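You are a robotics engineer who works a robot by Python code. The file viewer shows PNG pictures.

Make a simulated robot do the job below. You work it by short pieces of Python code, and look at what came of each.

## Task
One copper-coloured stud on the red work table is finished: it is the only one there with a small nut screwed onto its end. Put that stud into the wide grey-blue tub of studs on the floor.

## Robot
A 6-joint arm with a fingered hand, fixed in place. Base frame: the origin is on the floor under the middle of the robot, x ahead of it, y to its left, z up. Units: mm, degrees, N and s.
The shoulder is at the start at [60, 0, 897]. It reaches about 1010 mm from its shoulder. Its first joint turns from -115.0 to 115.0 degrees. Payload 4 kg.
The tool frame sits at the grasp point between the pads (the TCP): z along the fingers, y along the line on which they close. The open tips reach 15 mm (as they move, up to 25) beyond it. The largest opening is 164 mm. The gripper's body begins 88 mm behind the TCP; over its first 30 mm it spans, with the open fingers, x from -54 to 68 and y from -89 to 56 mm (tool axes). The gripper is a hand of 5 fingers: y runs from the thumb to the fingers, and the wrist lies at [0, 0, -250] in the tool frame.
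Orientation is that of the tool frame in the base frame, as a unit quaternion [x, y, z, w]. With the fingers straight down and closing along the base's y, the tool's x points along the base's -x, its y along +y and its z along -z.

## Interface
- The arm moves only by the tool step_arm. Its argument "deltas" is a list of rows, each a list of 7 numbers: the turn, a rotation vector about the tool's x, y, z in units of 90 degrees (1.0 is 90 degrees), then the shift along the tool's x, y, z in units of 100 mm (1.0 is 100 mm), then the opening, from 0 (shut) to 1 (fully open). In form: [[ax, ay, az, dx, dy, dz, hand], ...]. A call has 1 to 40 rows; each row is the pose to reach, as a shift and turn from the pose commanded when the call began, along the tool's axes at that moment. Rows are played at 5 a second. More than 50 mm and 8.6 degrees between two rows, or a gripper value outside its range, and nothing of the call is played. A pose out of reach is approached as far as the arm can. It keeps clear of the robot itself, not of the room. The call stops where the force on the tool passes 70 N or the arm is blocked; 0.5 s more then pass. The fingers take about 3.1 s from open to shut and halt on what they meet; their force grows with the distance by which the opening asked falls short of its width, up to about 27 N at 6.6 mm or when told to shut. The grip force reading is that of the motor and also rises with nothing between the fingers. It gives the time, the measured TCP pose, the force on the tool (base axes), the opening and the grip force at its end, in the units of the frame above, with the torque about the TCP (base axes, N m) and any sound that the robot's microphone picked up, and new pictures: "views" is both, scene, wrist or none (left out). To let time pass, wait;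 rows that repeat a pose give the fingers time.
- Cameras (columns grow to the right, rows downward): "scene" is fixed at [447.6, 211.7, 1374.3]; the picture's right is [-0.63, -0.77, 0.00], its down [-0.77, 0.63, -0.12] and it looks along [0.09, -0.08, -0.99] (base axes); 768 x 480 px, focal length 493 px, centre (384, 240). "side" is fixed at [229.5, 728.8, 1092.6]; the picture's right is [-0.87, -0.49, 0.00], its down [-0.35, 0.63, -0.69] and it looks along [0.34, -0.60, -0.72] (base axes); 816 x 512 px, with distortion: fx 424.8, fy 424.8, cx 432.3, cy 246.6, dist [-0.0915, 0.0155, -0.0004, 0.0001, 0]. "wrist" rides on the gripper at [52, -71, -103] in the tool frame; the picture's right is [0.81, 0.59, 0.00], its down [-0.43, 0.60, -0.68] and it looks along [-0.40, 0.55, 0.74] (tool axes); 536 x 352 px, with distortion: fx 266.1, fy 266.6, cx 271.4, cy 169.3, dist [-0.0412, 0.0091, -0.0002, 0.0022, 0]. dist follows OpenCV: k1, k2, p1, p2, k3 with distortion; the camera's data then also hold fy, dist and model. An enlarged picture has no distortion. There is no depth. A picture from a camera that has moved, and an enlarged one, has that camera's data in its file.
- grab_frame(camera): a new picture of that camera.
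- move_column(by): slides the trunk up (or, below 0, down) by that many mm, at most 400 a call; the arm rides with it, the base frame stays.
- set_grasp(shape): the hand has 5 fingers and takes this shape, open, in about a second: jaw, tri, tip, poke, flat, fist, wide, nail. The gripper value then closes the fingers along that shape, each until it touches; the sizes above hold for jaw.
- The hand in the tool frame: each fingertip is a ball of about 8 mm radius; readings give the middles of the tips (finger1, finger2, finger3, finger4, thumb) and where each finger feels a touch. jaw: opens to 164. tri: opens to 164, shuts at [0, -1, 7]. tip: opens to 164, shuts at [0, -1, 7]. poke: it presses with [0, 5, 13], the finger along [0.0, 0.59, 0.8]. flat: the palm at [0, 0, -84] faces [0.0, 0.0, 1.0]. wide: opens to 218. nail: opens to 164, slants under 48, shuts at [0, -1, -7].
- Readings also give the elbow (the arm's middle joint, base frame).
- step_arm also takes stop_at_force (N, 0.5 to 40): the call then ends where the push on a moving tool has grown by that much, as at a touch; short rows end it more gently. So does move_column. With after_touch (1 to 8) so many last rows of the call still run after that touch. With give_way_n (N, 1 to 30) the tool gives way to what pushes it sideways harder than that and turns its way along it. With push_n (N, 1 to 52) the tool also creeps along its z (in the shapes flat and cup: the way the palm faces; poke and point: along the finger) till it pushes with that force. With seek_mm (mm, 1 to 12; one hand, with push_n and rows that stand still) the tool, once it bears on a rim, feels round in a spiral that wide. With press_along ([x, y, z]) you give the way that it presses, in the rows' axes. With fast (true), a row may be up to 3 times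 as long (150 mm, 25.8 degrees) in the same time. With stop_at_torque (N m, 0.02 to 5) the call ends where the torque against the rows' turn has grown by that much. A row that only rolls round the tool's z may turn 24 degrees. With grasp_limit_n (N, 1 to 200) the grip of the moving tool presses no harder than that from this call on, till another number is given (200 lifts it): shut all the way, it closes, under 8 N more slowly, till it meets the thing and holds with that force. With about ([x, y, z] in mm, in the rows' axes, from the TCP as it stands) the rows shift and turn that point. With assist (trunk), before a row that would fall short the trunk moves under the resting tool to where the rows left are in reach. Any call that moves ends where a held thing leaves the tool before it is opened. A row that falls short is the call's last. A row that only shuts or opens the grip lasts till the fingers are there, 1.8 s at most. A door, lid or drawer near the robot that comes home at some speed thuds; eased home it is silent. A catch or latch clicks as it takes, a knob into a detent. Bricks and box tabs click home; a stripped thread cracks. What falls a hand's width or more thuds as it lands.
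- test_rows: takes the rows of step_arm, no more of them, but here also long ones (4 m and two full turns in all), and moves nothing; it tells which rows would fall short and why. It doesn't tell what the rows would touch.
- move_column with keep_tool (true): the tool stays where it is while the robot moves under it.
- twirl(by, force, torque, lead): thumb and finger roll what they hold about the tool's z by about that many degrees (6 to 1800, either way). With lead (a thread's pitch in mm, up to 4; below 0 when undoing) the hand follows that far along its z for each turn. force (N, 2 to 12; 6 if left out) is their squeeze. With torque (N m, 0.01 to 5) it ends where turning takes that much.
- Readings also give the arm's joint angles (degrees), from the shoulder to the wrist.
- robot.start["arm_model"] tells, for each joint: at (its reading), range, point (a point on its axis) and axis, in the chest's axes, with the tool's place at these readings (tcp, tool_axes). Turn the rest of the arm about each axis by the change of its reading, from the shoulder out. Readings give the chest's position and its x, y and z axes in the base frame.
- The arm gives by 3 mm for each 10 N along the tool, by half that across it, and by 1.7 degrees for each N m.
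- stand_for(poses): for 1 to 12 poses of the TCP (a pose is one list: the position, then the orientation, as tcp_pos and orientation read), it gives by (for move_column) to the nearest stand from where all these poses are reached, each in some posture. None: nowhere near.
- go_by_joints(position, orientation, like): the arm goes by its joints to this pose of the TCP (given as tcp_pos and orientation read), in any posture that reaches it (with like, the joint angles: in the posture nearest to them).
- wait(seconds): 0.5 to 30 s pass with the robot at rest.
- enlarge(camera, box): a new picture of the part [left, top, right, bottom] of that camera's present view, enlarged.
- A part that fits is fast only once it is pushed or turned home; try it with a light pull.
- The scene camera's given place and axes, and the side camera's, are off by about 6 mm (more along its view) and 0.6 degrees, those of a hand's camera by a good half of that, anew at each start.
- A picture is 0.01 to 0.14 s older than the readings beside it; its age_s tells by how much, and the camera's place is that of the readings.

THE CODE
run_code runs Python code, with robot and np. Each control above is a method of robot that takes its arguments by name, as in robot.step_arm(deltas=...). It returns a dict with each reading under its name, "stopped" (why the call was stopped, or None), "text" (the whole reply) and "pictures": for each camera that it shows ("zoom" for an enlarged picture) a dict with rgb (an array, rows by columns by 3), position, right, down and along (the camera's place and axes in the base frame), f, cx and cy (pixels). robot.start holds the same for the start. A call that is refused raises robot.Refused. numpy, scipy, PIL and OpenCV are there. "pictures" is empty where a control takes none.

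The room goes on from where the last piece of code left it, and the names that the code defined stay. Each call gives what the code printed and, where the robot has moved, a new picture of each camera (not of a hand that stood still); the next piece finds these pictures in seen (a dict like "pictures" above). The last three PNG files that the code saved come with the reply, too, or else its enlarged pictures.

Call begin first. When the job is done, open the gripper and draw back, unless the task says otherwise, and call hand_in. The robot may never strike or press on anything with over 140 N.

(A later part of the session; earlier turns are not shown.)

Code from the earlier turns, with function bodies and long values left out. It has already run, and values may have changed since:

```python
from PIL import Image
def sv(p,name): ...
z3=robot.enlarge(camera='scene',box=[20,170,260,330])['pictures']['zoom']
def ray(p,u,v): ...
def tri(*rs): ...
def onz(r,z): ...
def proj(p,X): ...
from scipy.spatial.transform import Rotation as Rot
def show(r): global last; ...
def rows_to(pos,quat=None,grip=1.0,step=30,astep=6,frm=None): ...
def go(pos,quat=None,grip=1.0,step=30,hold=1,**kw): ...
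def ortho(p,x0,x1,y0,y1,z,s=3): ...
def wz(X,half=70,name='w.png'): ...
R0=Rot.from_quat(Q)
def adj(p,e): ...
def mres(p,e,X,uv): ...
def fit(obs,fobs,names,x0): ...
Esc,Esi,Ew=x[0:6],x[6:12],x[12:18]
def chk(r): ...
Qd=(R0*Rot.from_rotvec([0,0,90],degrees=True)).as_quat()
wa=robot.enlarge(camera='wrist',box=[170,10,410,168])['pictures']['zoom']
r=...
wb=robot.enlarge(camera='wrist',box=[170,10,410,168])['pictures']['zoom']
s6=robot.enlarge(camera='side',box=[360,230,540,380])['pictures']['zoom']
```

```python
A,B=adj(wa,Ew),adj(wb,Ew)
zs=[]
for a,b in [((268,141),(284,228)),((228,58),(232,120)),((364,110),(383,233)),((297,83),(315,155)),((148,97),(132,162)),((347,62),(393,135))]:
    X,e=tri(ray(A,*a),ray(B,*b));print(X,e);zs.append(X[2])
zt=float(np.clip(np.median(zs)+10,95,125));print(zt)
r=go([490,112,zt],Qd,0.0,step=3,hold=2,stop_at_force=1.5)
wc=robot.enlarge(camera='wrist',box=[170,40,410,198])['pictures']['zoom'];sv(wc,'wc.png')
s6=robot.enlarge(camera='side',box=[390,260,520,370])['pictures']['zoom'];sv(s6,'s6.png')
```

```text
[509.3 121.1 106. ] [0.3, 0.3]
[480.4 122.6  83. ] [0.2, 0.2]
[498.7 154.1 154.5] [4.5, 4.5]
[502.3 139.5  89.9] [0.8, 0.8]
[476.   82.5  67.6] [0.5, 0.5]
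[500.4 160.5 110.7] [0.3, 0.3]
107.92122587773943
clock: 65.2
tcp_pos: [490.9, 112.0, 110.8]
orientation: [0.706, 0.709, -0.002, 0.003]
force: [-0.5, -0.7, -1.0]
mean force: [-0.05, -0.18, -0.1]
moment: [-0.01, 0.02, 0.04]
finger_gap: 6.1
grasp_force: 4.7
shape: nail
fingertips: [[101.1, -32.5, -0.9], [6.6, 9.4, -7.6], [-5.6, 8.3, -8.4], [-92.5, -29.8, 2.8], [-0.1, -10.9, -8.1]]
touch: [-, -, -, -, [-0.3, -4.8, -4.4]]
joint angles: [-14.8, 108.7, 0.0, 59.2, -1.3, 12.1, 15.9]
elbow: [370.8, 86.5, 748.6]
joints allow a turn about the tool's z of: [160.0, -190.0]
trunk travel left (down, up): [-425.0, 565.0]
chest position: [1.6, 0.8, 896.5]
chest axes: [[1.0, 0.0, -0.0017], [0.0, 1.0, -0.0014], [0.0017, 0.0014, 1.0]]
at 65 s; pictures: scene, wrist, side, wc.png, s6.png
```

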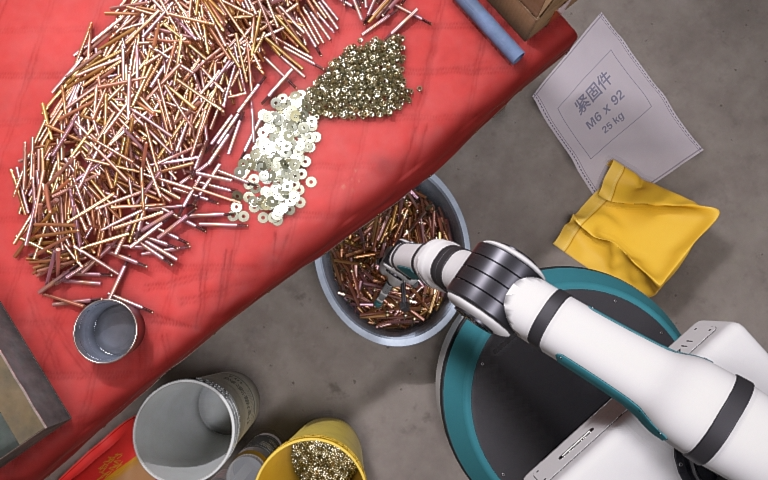

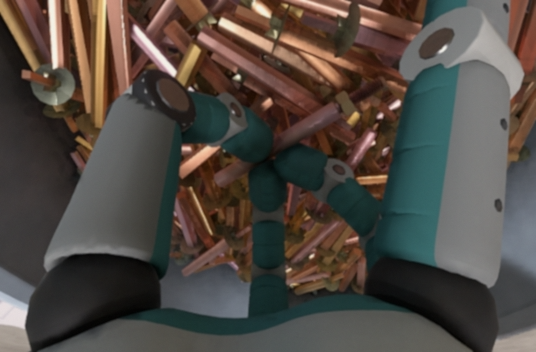

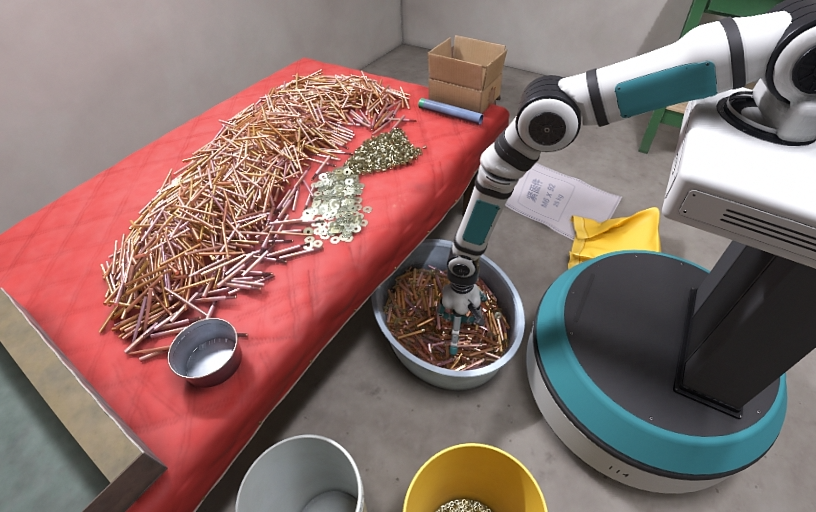

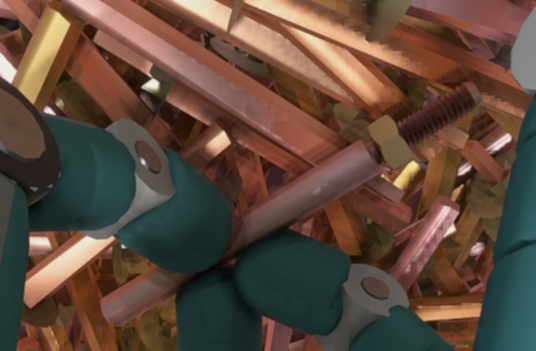

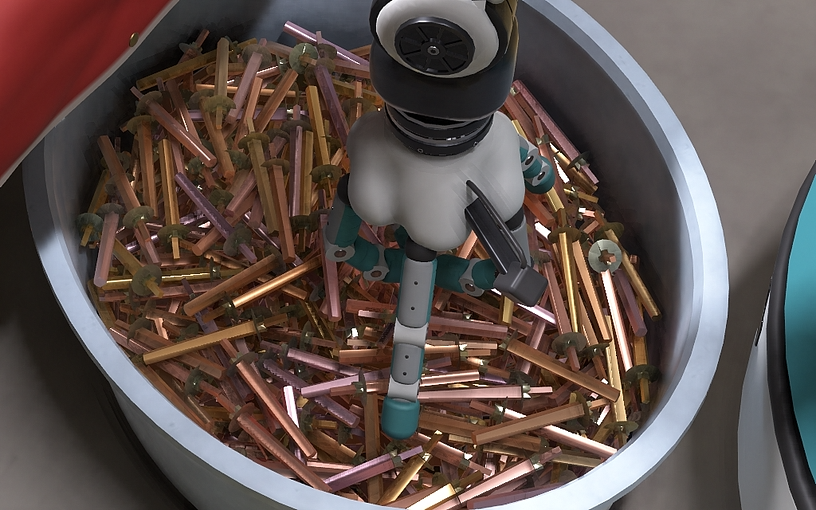

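```python
r=robot.step_arm(deltas=[[0,0,0,0,0,0,g/164] for g in (12,18,26,35,35,35,35,35)]);show(r)
wd=robot.enlarge(camera='wrist',box=[170,40,410,198])['pictures']['zoom'];sv(wd,'wd.png')
r=go([490,112,200],Qd,35/164,step=10,hold=2)
we=robot.enlarge(camera='wrist',box=[170,10,410,168])['pictures']['zoom'];sv(we,'we.png')
```

```text
clock: 68.3
tcp_pos: [491.5, 112.8, 109.6]
orientation: [0.708, 0.706, 0.0, 0.002]
force: [-0.6, 0.3, 1.8]
mean force: [-0.07, -0.03, 2.03]
moment: [0.03, -0.08, 0.01]
finger_gap: 35.9
grasp_force: 0.1
shape: nail
fingertips: [[114.1, -37.5, -10.4], [14.9, 21.4, -7.3], [-15.0, 20.8, -7.7], [-111.9, -35.5, -10.2], [-0.5, -25.9, -8.4]]
joint angles: [-14.7, 108.5, 0.0, 59.5, -0.9, 11.7, 15.8]
elbow: [372.4, 81.8, 746.0]
joints allow a turn about the tool's z of: [160.0, -190.0]
trunk travel left (down, up): [-425.0, 565.0]
chest position: [1.5, 0.8, 896.5]
chest axes: [[1.0, 0.0, -0.0016], [0.0, 1.0, -0.0013], [0.0016, 0.0013, 1.0]]
clock: 71.1
tcp_pos: [489.1, 112.5, 199.8]
orientation: [0.708, 0.706, 0.0, 0.002]
force: [0.0, 0.1, 2.4]
mean force: [-0.32, 0.1, 2.15]
moment: [0.03, -0.07, -0.02]
finger_gap: 36.0
grasp_force: 0.1
shape: nail
fingertips: [[114.1, -37.5, -10.4], [14.9, 21.4, -7.3], [-15.0, 20.8, -7.7], [-111.9, -35.5, -10.2], [-0.5, -25.9, -8.4]]
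joint angles: [-14.7, 92.0, 0.0, 80.7, -1.7, 7.0, 16.5]
elbow: [399.5, 87.9, 846.5]
joints allow a turn about the tool's z of: [160.0, -190.0]
trunk travel left (down, up): [-425.0, 565.0]
chest position: [1.5, 0.8, 896.5]
chest axes: [[1.0, 0.0, -0.0017], [0.0, 1.0, -0.0014], [0.0017, 0.0014, 1.0]]
at 71 s; pictures: scene, wrist, side, wd.png, we.png
```

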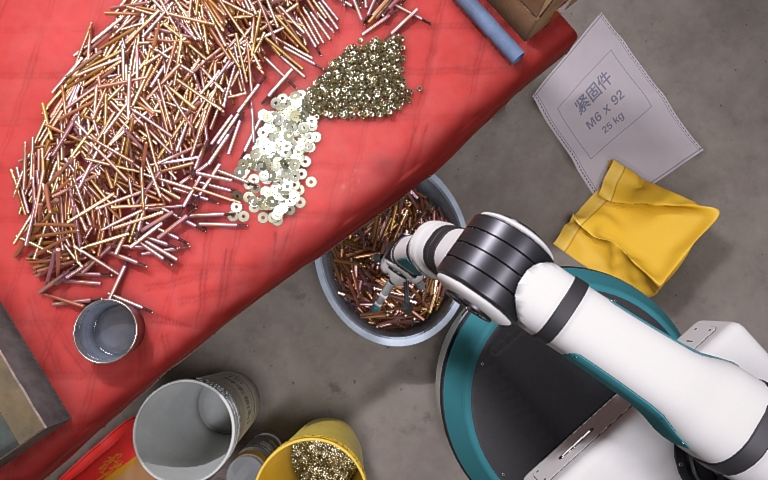

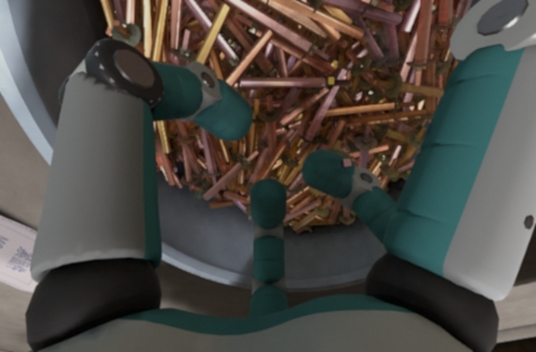

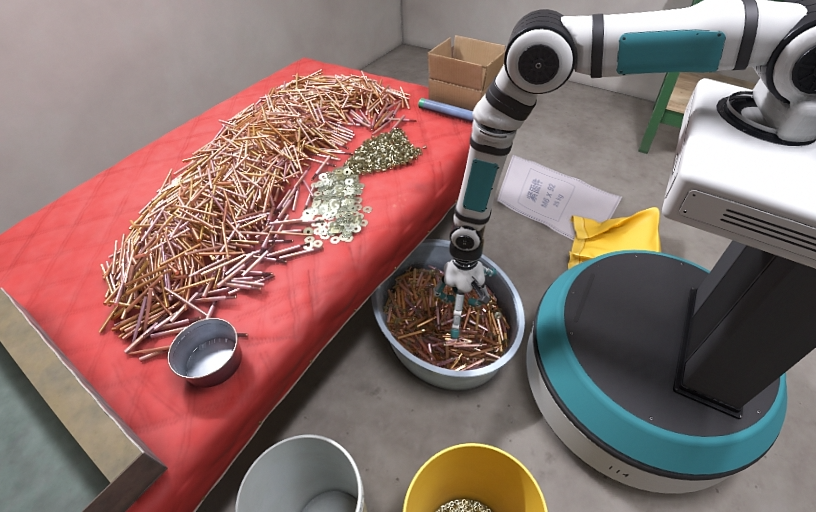

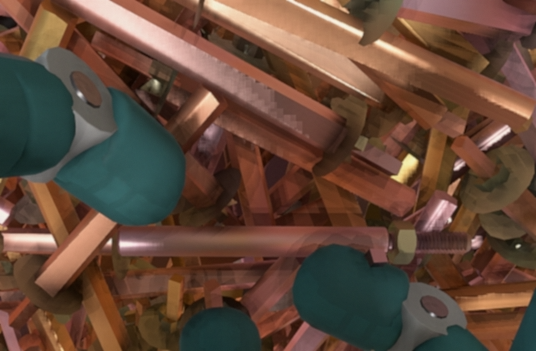

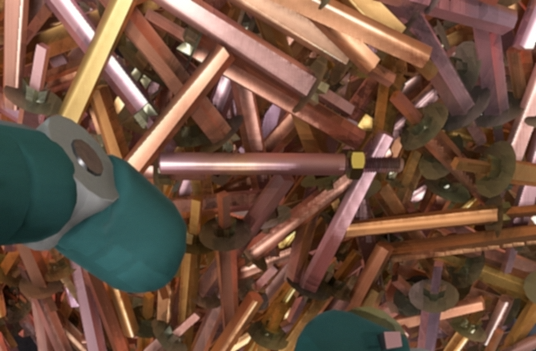

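```python
a=robot.enlarge(camera='wrist',box=[290,125,410,215])['pictures']['zoom'];sv(a,'a.png')
b=robot.enlarge(camera='side',box=[410,250,520,350])['pictures']['zoom'];sv(b,'b.png')
c=robot.enlarge(camera='scene',box=[350,230,450,320])['pictures']['zoom'];sv(c,'c.png')
show(robot.wait(seconds=1))
```

```text
clock: 74.6
tcp_pos: [488.9, 111.5, 196.4]
orientation: [0.707, 0.707, -0.001, 0.002]
force: [-0.3, -0.9, -0.3]
mean force: [-0.01, 0.02, 0.16]
moment: [0.02, 0.01, -0.02]
finger_gap: 36.0
grasp_force: 0.0
shape: nail
fingertips: [[114.1, -37.5, -10.4], [14.7, 20.3, -7.9], [-15.0, 20.8, -7.7], [-111.9, -35.5, -10.2], [-0.5, -25.9, -8.4]]
joint angles: [-14.7, 92.1, 0.0, 80.5, -2.0, 7.2, 16.8]
elbow: [400.5, 86.2, 844.7]
trunk travel left (down, up): [-425.0, 565.0]
chest position: [1.6, 0.9, 896.5]
chest axes: [[1.0, 0.0, -0.0018], [0.0, 1.0, -0.0014], [0.0018, 0.0014, 1.0]]
at 75 s; pictures: scene, wrist, side, a.png, b.png, c.png
```

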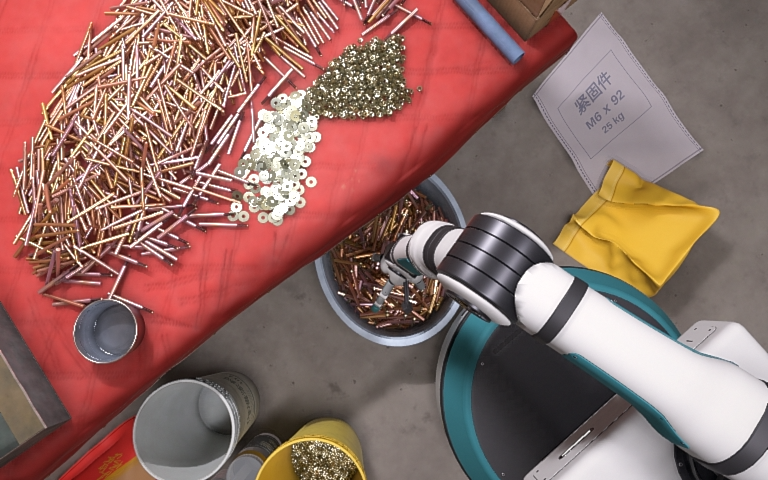

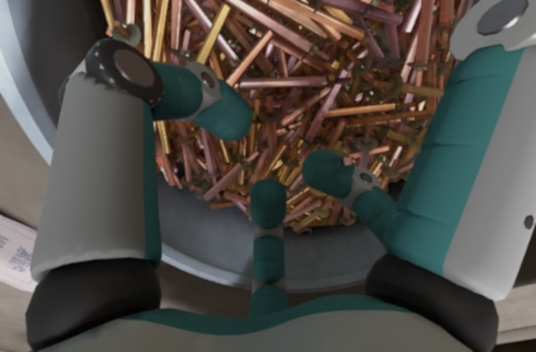

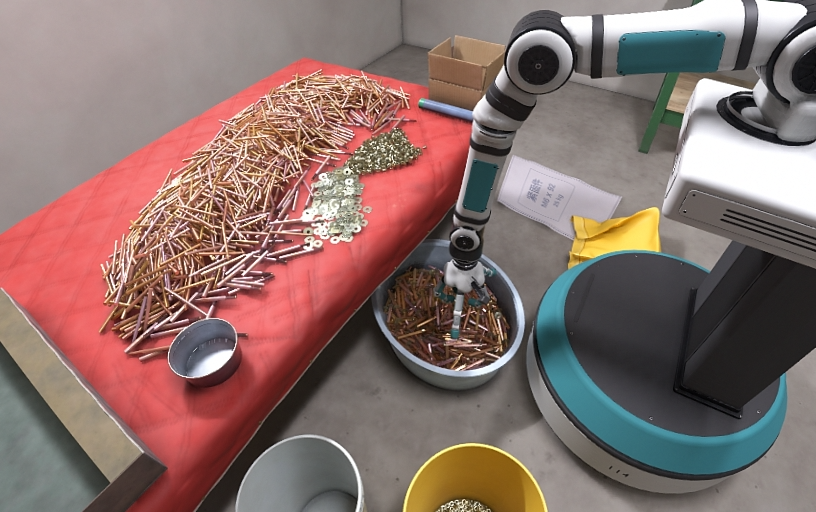

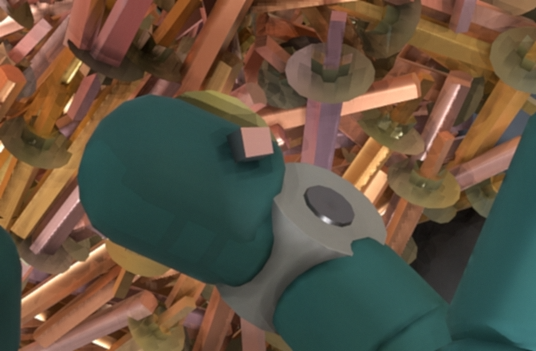

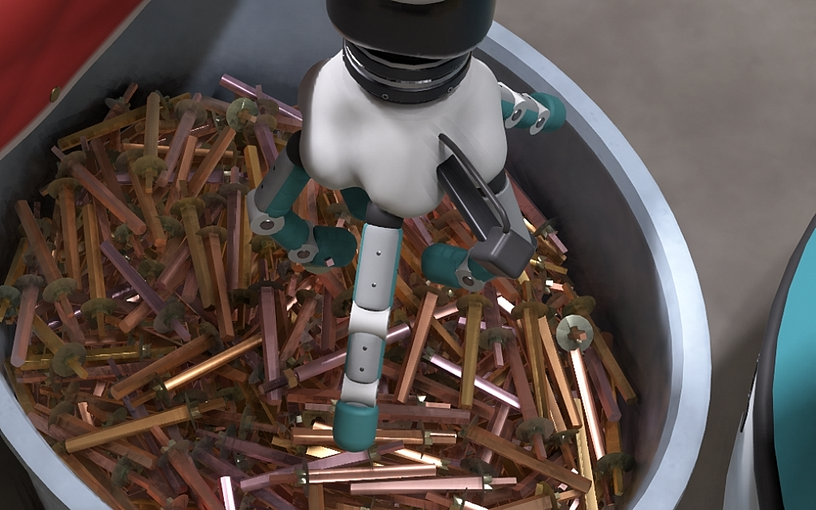

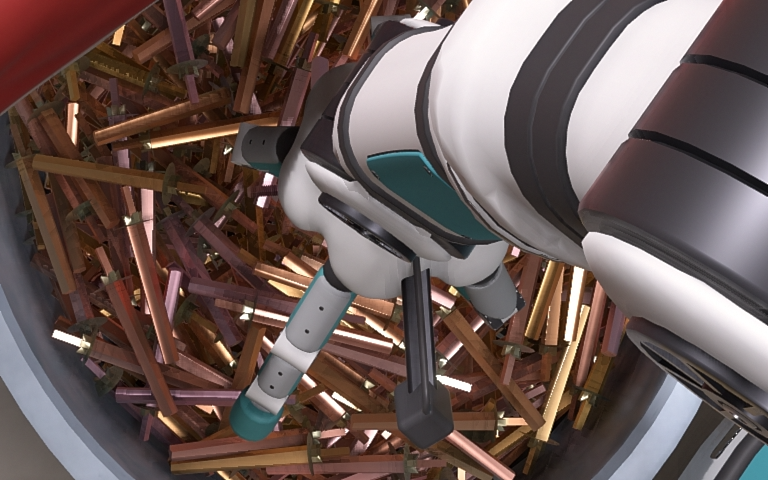

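```python
a2=robot.enlarge(camera='wrist',box=[290,125,410,215])['pictures']['zoom'];sv(a2,'a2.png')
b2=robot.enlarge(camera='side',box=[410,250,520,350])['pictures']['zoom'];sv(b2,'b2.png')
we2=robot.enlarge(camera='wrist',box=[170,10,410,168])['pictures']['zoom'];sv(we2,'we2.png')
```

```text
at 75 s; pictures: a2.png, b2.png, we2.png
```

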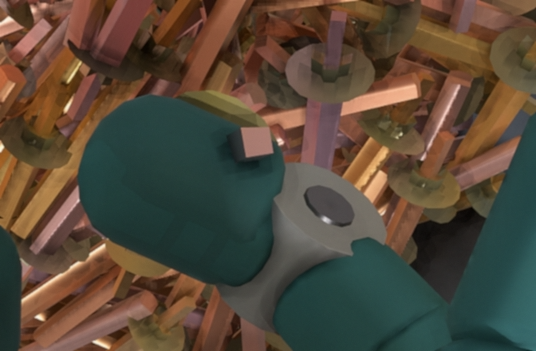

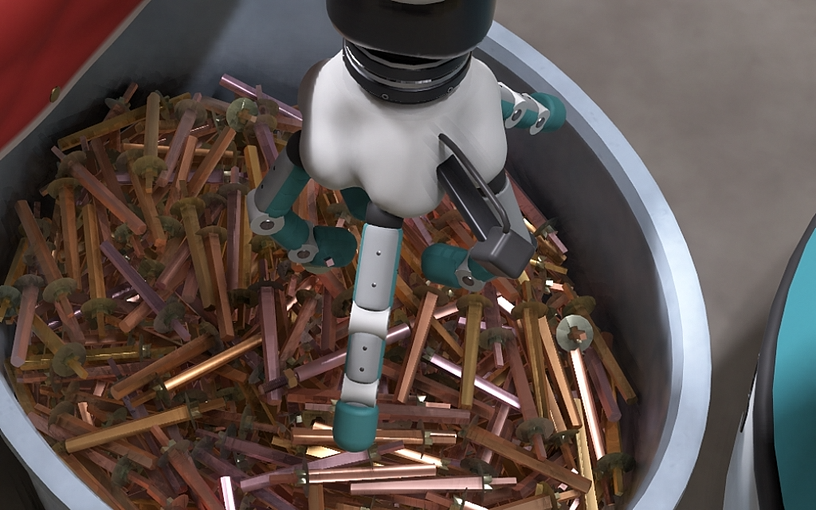

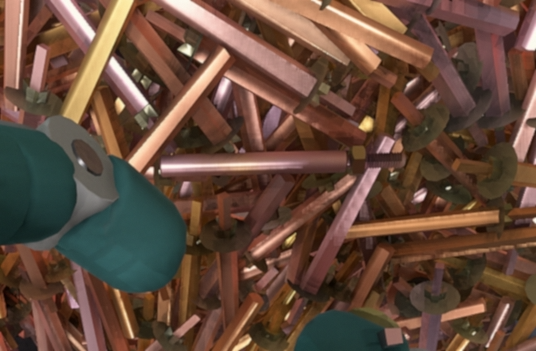

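```python
b3=robot.enlarge(camera='side',box=[425,280,485,320])['pictures']['zoom'];sv(b3,'b3.png')
r=go([475,112,225],Qd,35/164,step=5,hold=3,stop_at_force=4)
a3=robot.enlarge(camera='wrist',box=[270,105,430,225])['pictures']['zoom'];sv(a3,'a3.png')
b4=robot.enlarge(camera='side',box=[425,270,505,325])['pictures']['zoom'];sv(b4,'b4.png')
```

```text
clock: 76.8
tcp_pos: [474.1, 111.3, 228.0]
orientation: [0.708, 0.707, -0.002, -0.002]
force: [-0.2, 1.1, 0.8]
mean force: [-0.27, 0.06, 0.36]
moment: [-0.01, -0.02, 0.04]
finger_gap: 36.0
grasp_force: 0.0
shape: nail
fingertips: [[114.1, -37.5, -10.4], [14.7, 20.3, -7.9], [-15.0, 20.8, -7.7], [-111.9, -35.5, -10.2], [-0.5, -25.9, -8.4]]
joint angles: [-15.1, 86.9, 0.0, 87.9, 1.2, 5.4, 14.0]
elbow: [404.3, 91.0, 874.9]
joints allow a turn about the tool's z of: [160.0, -190.0]
trunk travel left (down, up): [-425.0, 565.0]
chest position: [1.6, 0.9, 896.5]
chest axes: [[1.0, 0.0, -0.0018], [0.0, 1.0, -0.0014], [0.0018, 0.0014, 1.0]]
at 77 s; pictures: scene, wrist, side, b3.png, a3.png, b4.png
```

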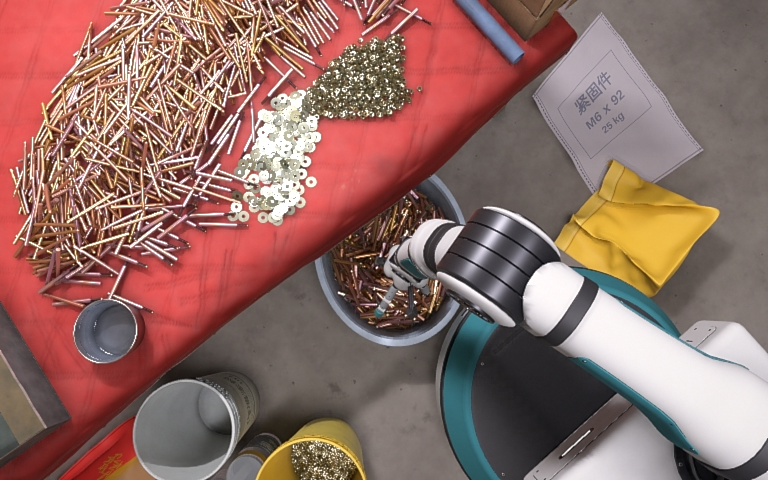

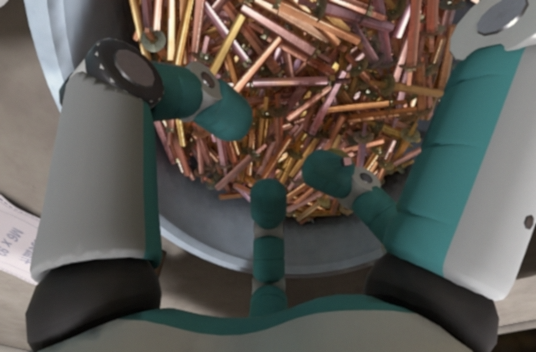

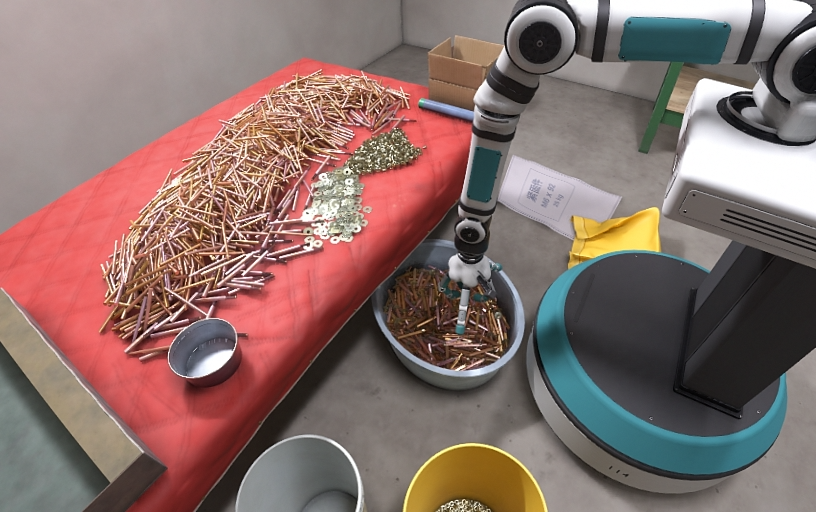

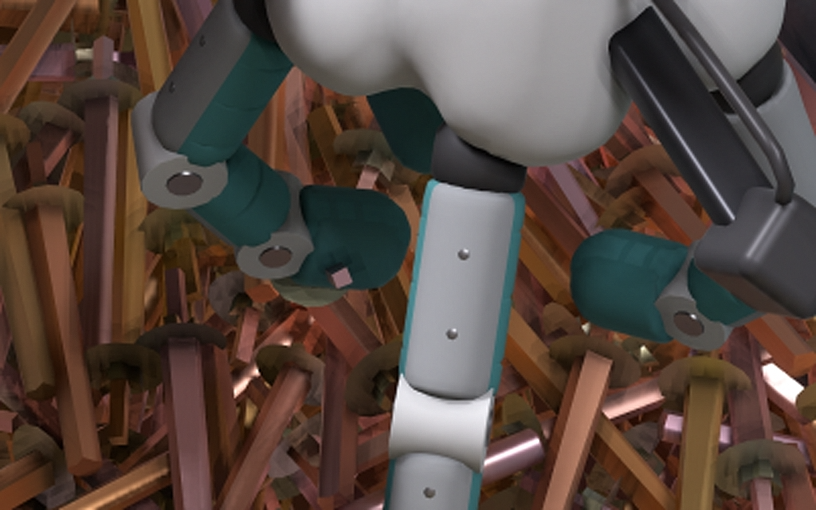

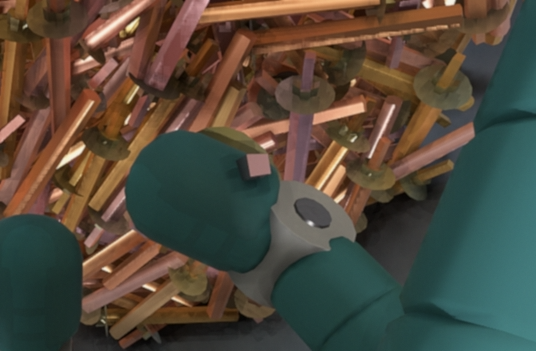

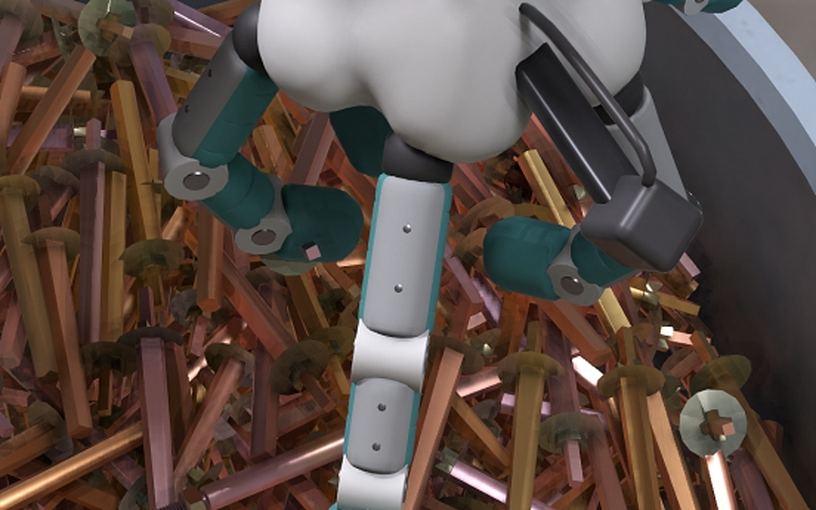

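```python
r=go([490,112,215],Qd,35/164,step=5,hold=1,stop_at_force=4)
r=robot.step_arm(deltas=[[0,0,0,0,0,0,1.0]]*10);show(r)
a3=robot.enlarge(camera='wrist',box=[150,60,536,314])['pictures']['zoom'];sv(a3,'a3.png')
b4=robot.enlarge(camera='side',box=[400,255,520,340])['pictures']['zoom'];sv(b4,'b4.png')
c=robot.enlarge(camera='scene',box=[330,215,450,305])['pictures']['zoom'];sv(c,'c.png')
```

```text
clock: 78.2
tcp_pos: [491.6, 113.5, 215.0]
orientation: [0.708, 0.706, 0.0, -0.003]
force: [-1.0, 0.5, 0.1]
moment: [-0.03, 0.01, -0.03]
finger_gap: 36.0
grasp_force: 0.0
shape: nail
fingertips: [[114.1, -37.5, -10.4], [14.7, 20.3, -7.9], [-15.0, 20.8, -7.7], [-111.9, -35.5, -10.2], [-0.5, -25.9, -8.4]]
joint angles: [-14.3, 89.4, 0.0, 83.0, 2.9, 7.6, 11.7]
elbow: [399.9, 89.5, 861.1]
joints allow a turn about the tool's z of: [160.0, -190.0]
trunk travel left (down, up): [-425.0, 565.0]
chest position: [1.7, 0.8, 896.5]
chest axes: [[1.0, 0.0, -0.0019], [0.0, 1.0, -0.0014], [0.0019, 0.0014, 1.0]]
clock: 82.7
tcp_pos: [491.4, 113.6, 215.2]
orientation: [0.708, 0.706, 0.001, -0.002]
force: [0.3, 0.2, 0.1]
mean force: [-0.1, -0.05, 0.31]
moment: [0.03, -0.04, -0.03]
finger_gap: 163.3
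grasp_force: 0.1
shape: nail
fingertips: [[114.1, -37.5, -10.4], [53.0, 73.6, 6.3], [-53.4, 73.5, 7.3], [-111.9, -35.5, -10.2], [-0.1, -89.5, 6.2]]
joint angles: [-14.4, 89.4, 0.0, 83.1, 2.8, 7.5, 11.7]
elbow: [399.9, 89.5, 861.1]
joints allow a turn about the tool's z of: [160.0, -190.0]
trunk travel left (down, up): [-425.0, 565.0]
chest position: [1.6, 0.8, 896.5]
chest axes: [[1.0, 0.0, -0.0018], [0.0, 1.0, -0.0014], [0.0018, 0.0014, 1.0]]
at 83 s; pictures: scene, wrist, side, a3.png, b4.png, c.png
```

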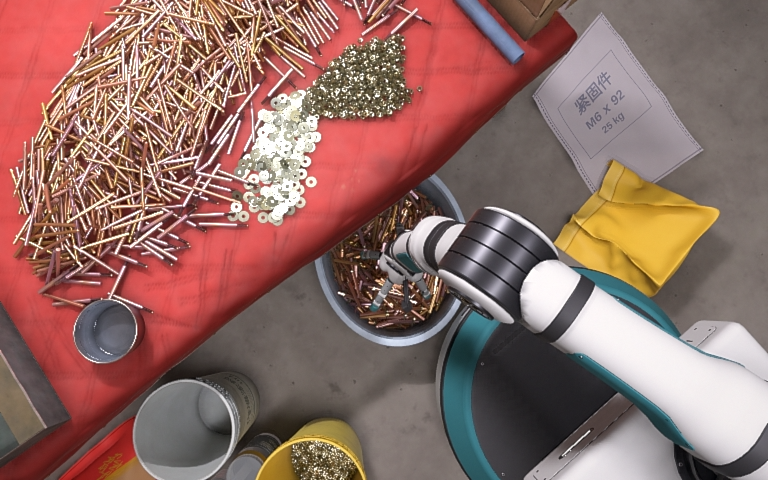

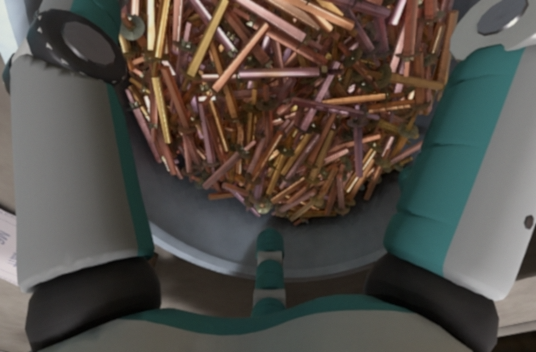

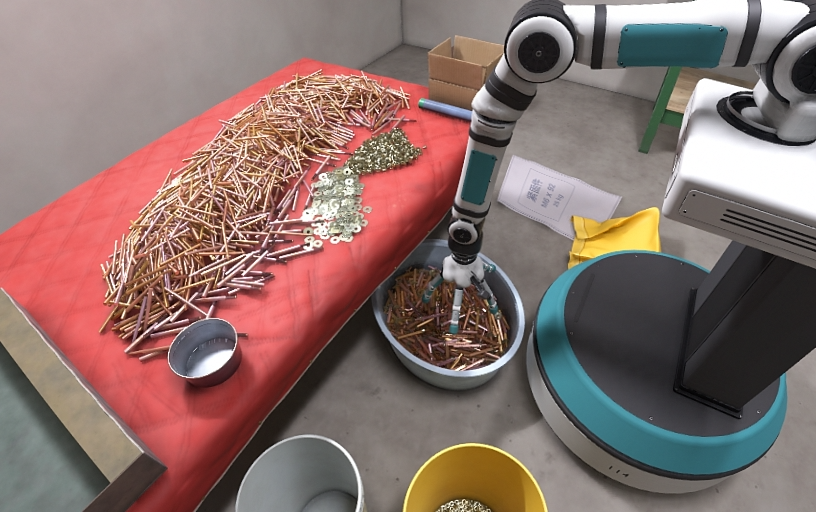

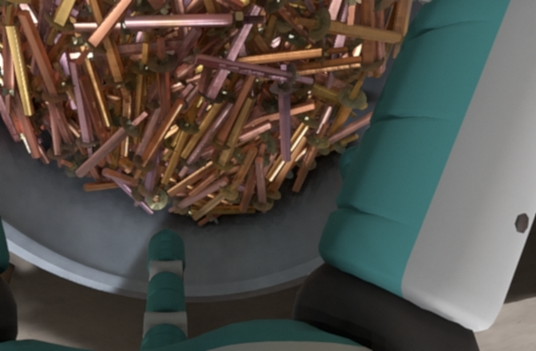

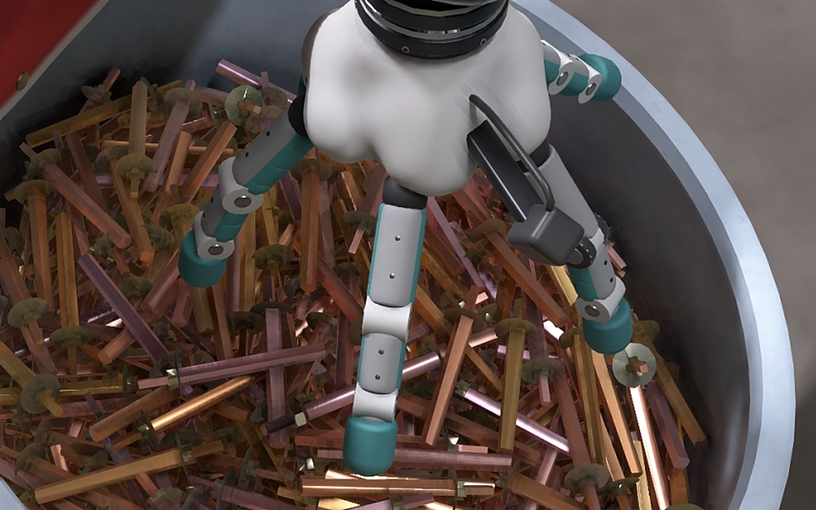

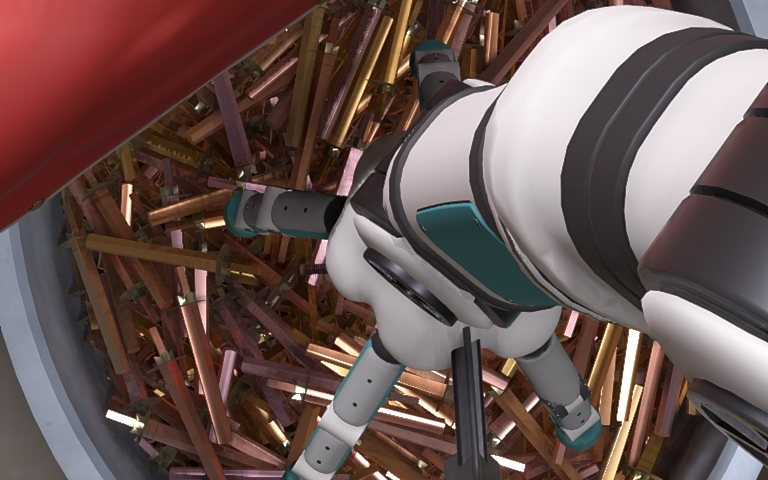

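```python
r=robot.step_arm(deltas=[[0,0,0,0,0,0,35/164]]*4);show(r)
a3=robot.enlarge(camera='wrist',box=[170,40,430,225])['pictures']['zoom'];sv(a3,'a3.png')
b4=robot.enlarge(camera='side',box=[410,255,520,340])['pictures']['zoom'];sv(b4,'b4.png')
```

```text
clock: 86.0
tcp_pos: [491.4, 113.6, 215.2]
orientation: [0.708, 0.706, 0.001, -0.002]
force: [-0.5, -0.5, -0.2]
mean force: [0.02, -0.02, 0.01]
moment: [-0.03, -0.02, 0.04]
finger_gap: 35.1
grasp_force: 0.0
shape: nail
fingertips: [[110.7, -35.2, -9.1], [13.8, 19.3, -7.9], [-13.7, 19.6, -8.0], [-111.4, -36.0, -8.8], [0.2, -25.6, -7.3]]
joint angles: [-14.4, 89.4, 0.0, 83.1, 2.8, 7.5, 11.7]
elbow: [399.9, 89.5, 861.1]
joints allow a turn about the tool's z of: [160.0, -190.0]
trunk travel left (down, up): [-425.0, 565.0]
chest position: [1.6, 0.8, 896.5]
chest axes: [[1.0, 0.0, -0.0018], [0.0, 1.0, -0.0014], [0.0018, 0.0014, 1.0]]
at 86 s; pictures: scene, wrist, side, a3.png, b4.png
```

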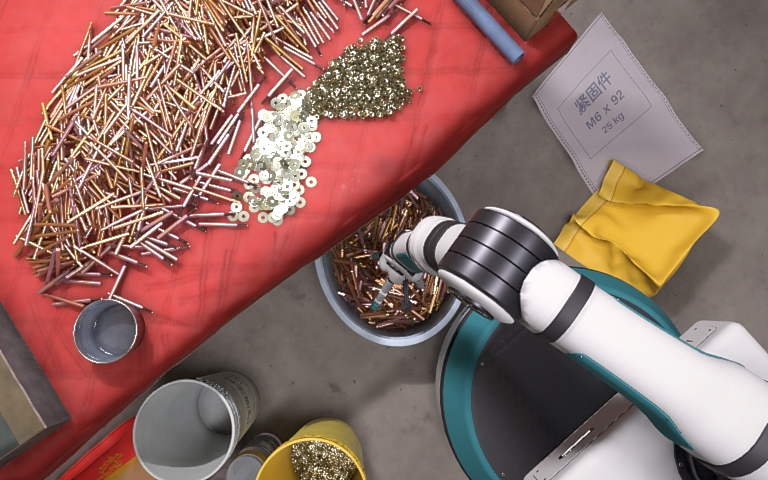

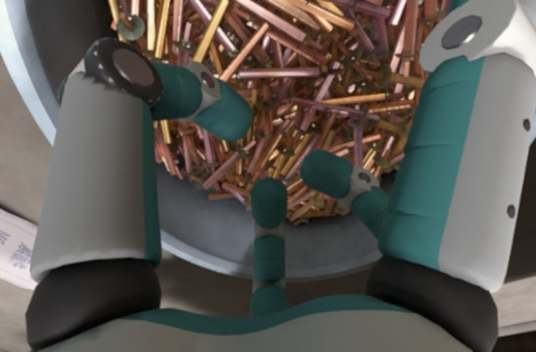

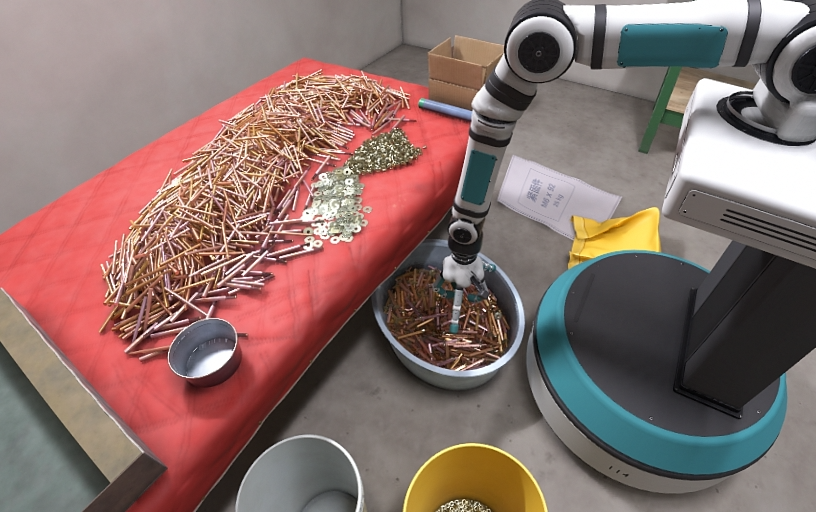

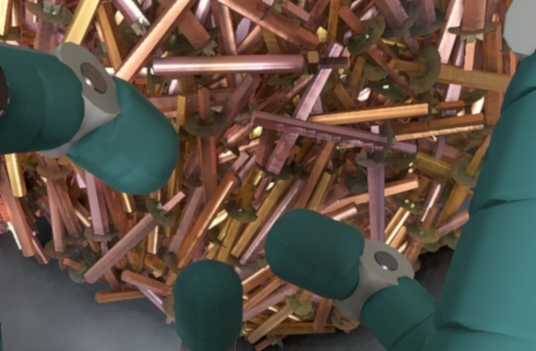

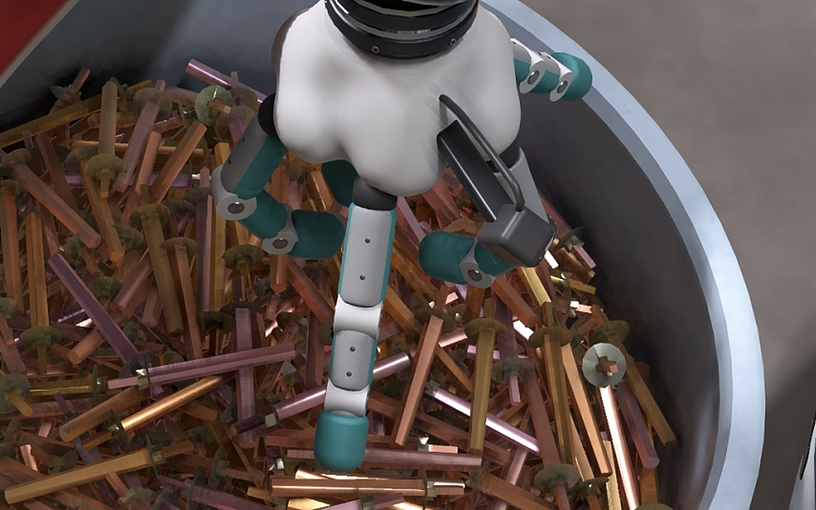

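```python
r=go([480,112,600],Qd,35/164,step=20,hold=1,stop_at_force=8)
if not r['stopped']:
    r=go([540,-120,720],Qd,1.0,step=25,hold=6)
f1=robot.enlarge(camera='scene',box=[350,225,440,290])['pictures']['zoom'];sv(f1,'f1.png')
f3=robot.enlarge(camera='scene',box=[20,170,260,330])['pictures']['zoom']
Image.fromarray(np.vstack([z3['rgb'],f3['rgb']])).save('cmp.png')
now=robot.grab_frame(camera='scene')['pictures']['scene']['rgb'].astype(float)
st=robot.start['pictures']['scene']['rgb'].astype(float)
d=np.abs(now*st.mean()/now.mean()-st).max(2)
Image.fromarray(np.clip(d*3,0,255).astype(np.uint8)).save('diff.png')
```

```text
clock: 105.9
tcp_pos: [476.7, 111.5, 597.2]
orientation: [0.706, 0.708, 0.001, 0.0]
force: [-1.0, 0.3, 0.1]
moment: [0.0, -0.01, -0.03]
finger_gap: 35.6
grasp_force: 0.1
shape: nail
fingertips: [[112.0, -36.5, -10.9], [15.6, 19.6, -7.8], [-14.2, 20.6, -8.1], [-113.4, -36.8, -10.5], [0.2, -25.6, -7.3]]
joint angles: [-14.8, 28.9, 0.0, 123.0, 0.1, 28.0, 14.5]
elbow: [257.1, 49.8, 1185.3]
joints allow a turn about the tool's z of: [150.0, -180.0]
trunk travel left (down, up): [-425.0, 565.0]
chest position: [1.5, 0.9, 896.6]
chest axes: [[1.0, 0.0, -0.0013], [0.0, 1.0, -0.0013], [0.0013, 0.0013, 1.0]]
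clock: 109.4
tcp_pos: [540.6, -121.0, 723.6]
orientation: [0.706, 0.708, 0.001, 0.0]
force: [0.2, 0.4, -0.3]
mean force: [0.11, -0.11, 0.03]
moment: [-0.01, -0.04, -0.01]
finger_gap: 163.8
grasp_force: 0.2
shape: nail
fingertips: [[112.0, -36.5, -10.9], [53.5, 73.1, 6.5], [-52.5, 72.7, 7.6], [-113.4, -36.8, -10.5], [-0.4, -90.6, 6.7]]
joint angles: [14.3, 21.1, 0.0, 110.2, 0.2, 48.5, -14.6]
elbow: [220.1, -39.0, 1210.2]
joints allow a turn about the tool's z of: [180.0, -150.0]
trunk travel left (down, up): [-425.0, 565.0]
chest position: [0.9, 0.1, 897.0]
chest axes: [[1.0, 0.0, -0.0013], [0.0, 1.0, -0.0004], [0.0013, 0.0004, 1.0]]
at 109 s; pictures: scene, wrist, side, f1.png, cmp.png, diff.png
```

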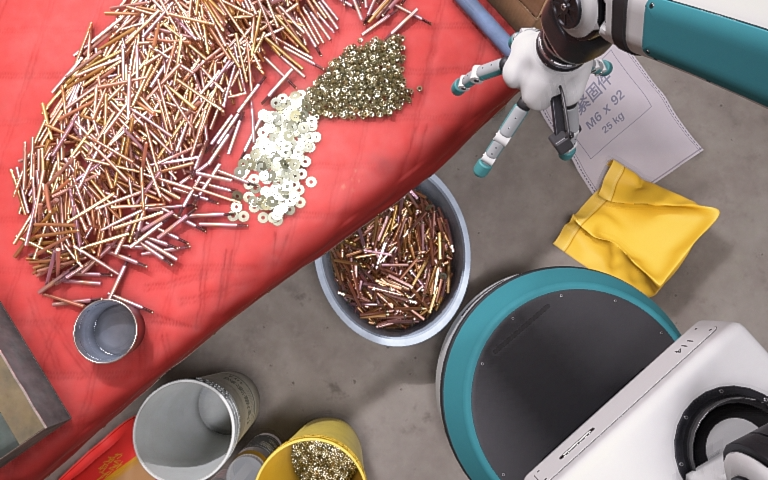

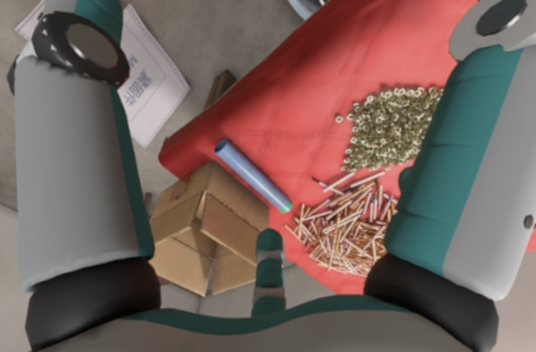

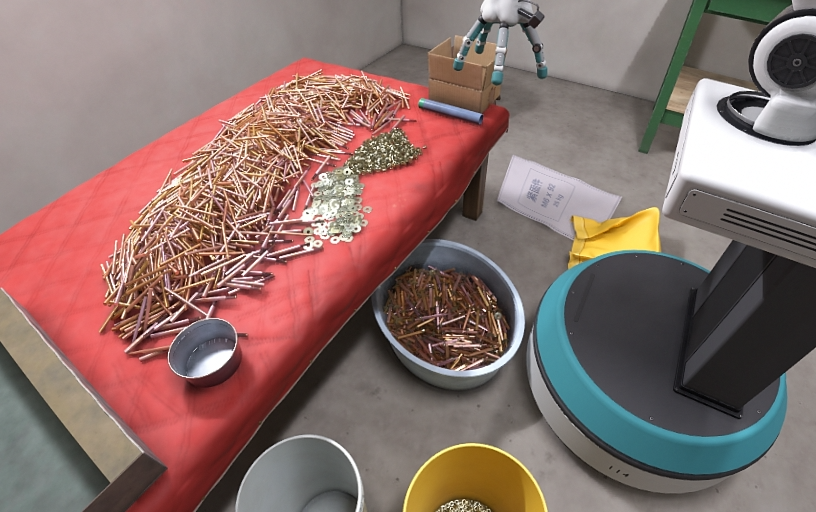

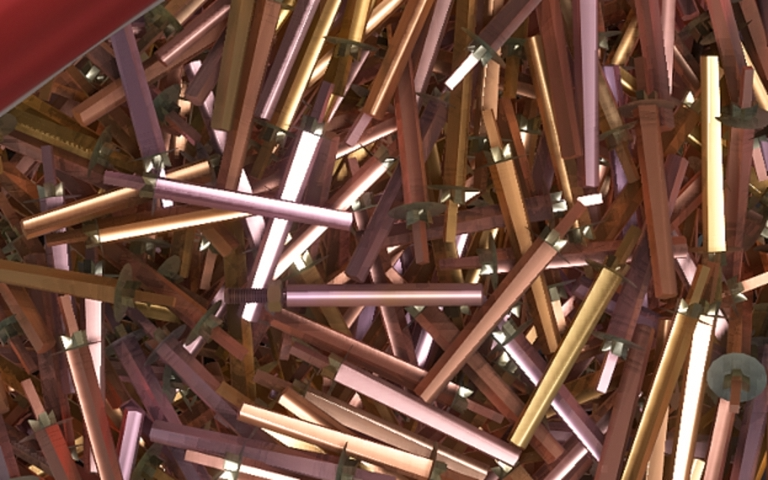

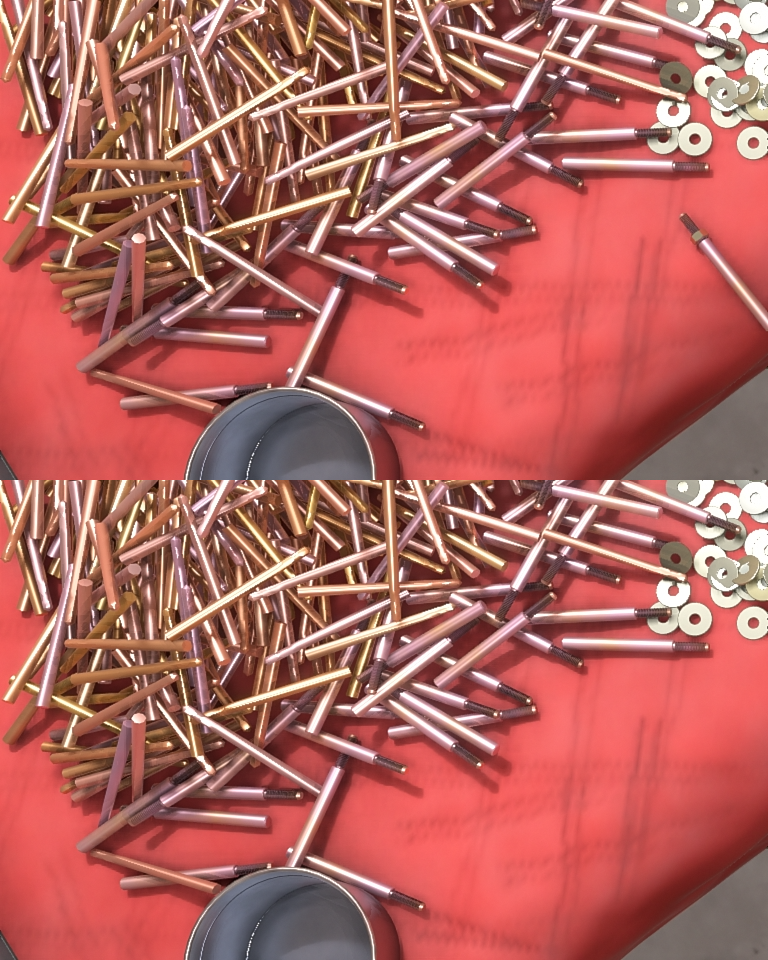

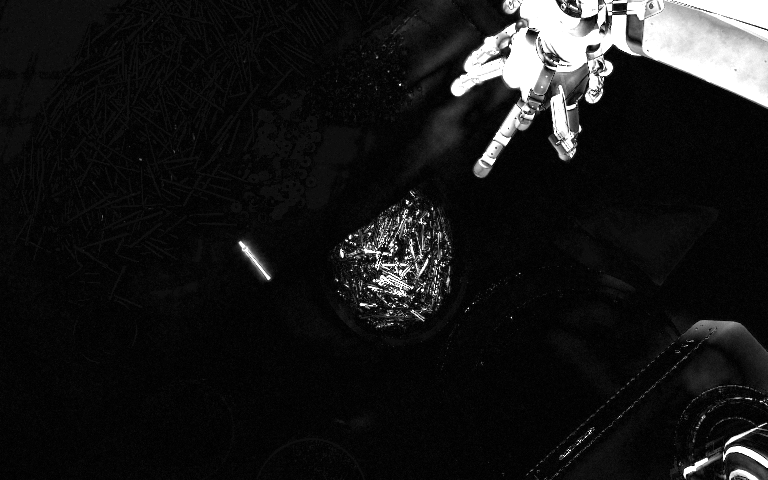

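Request:
hand_in()

```text
Handed in.
```

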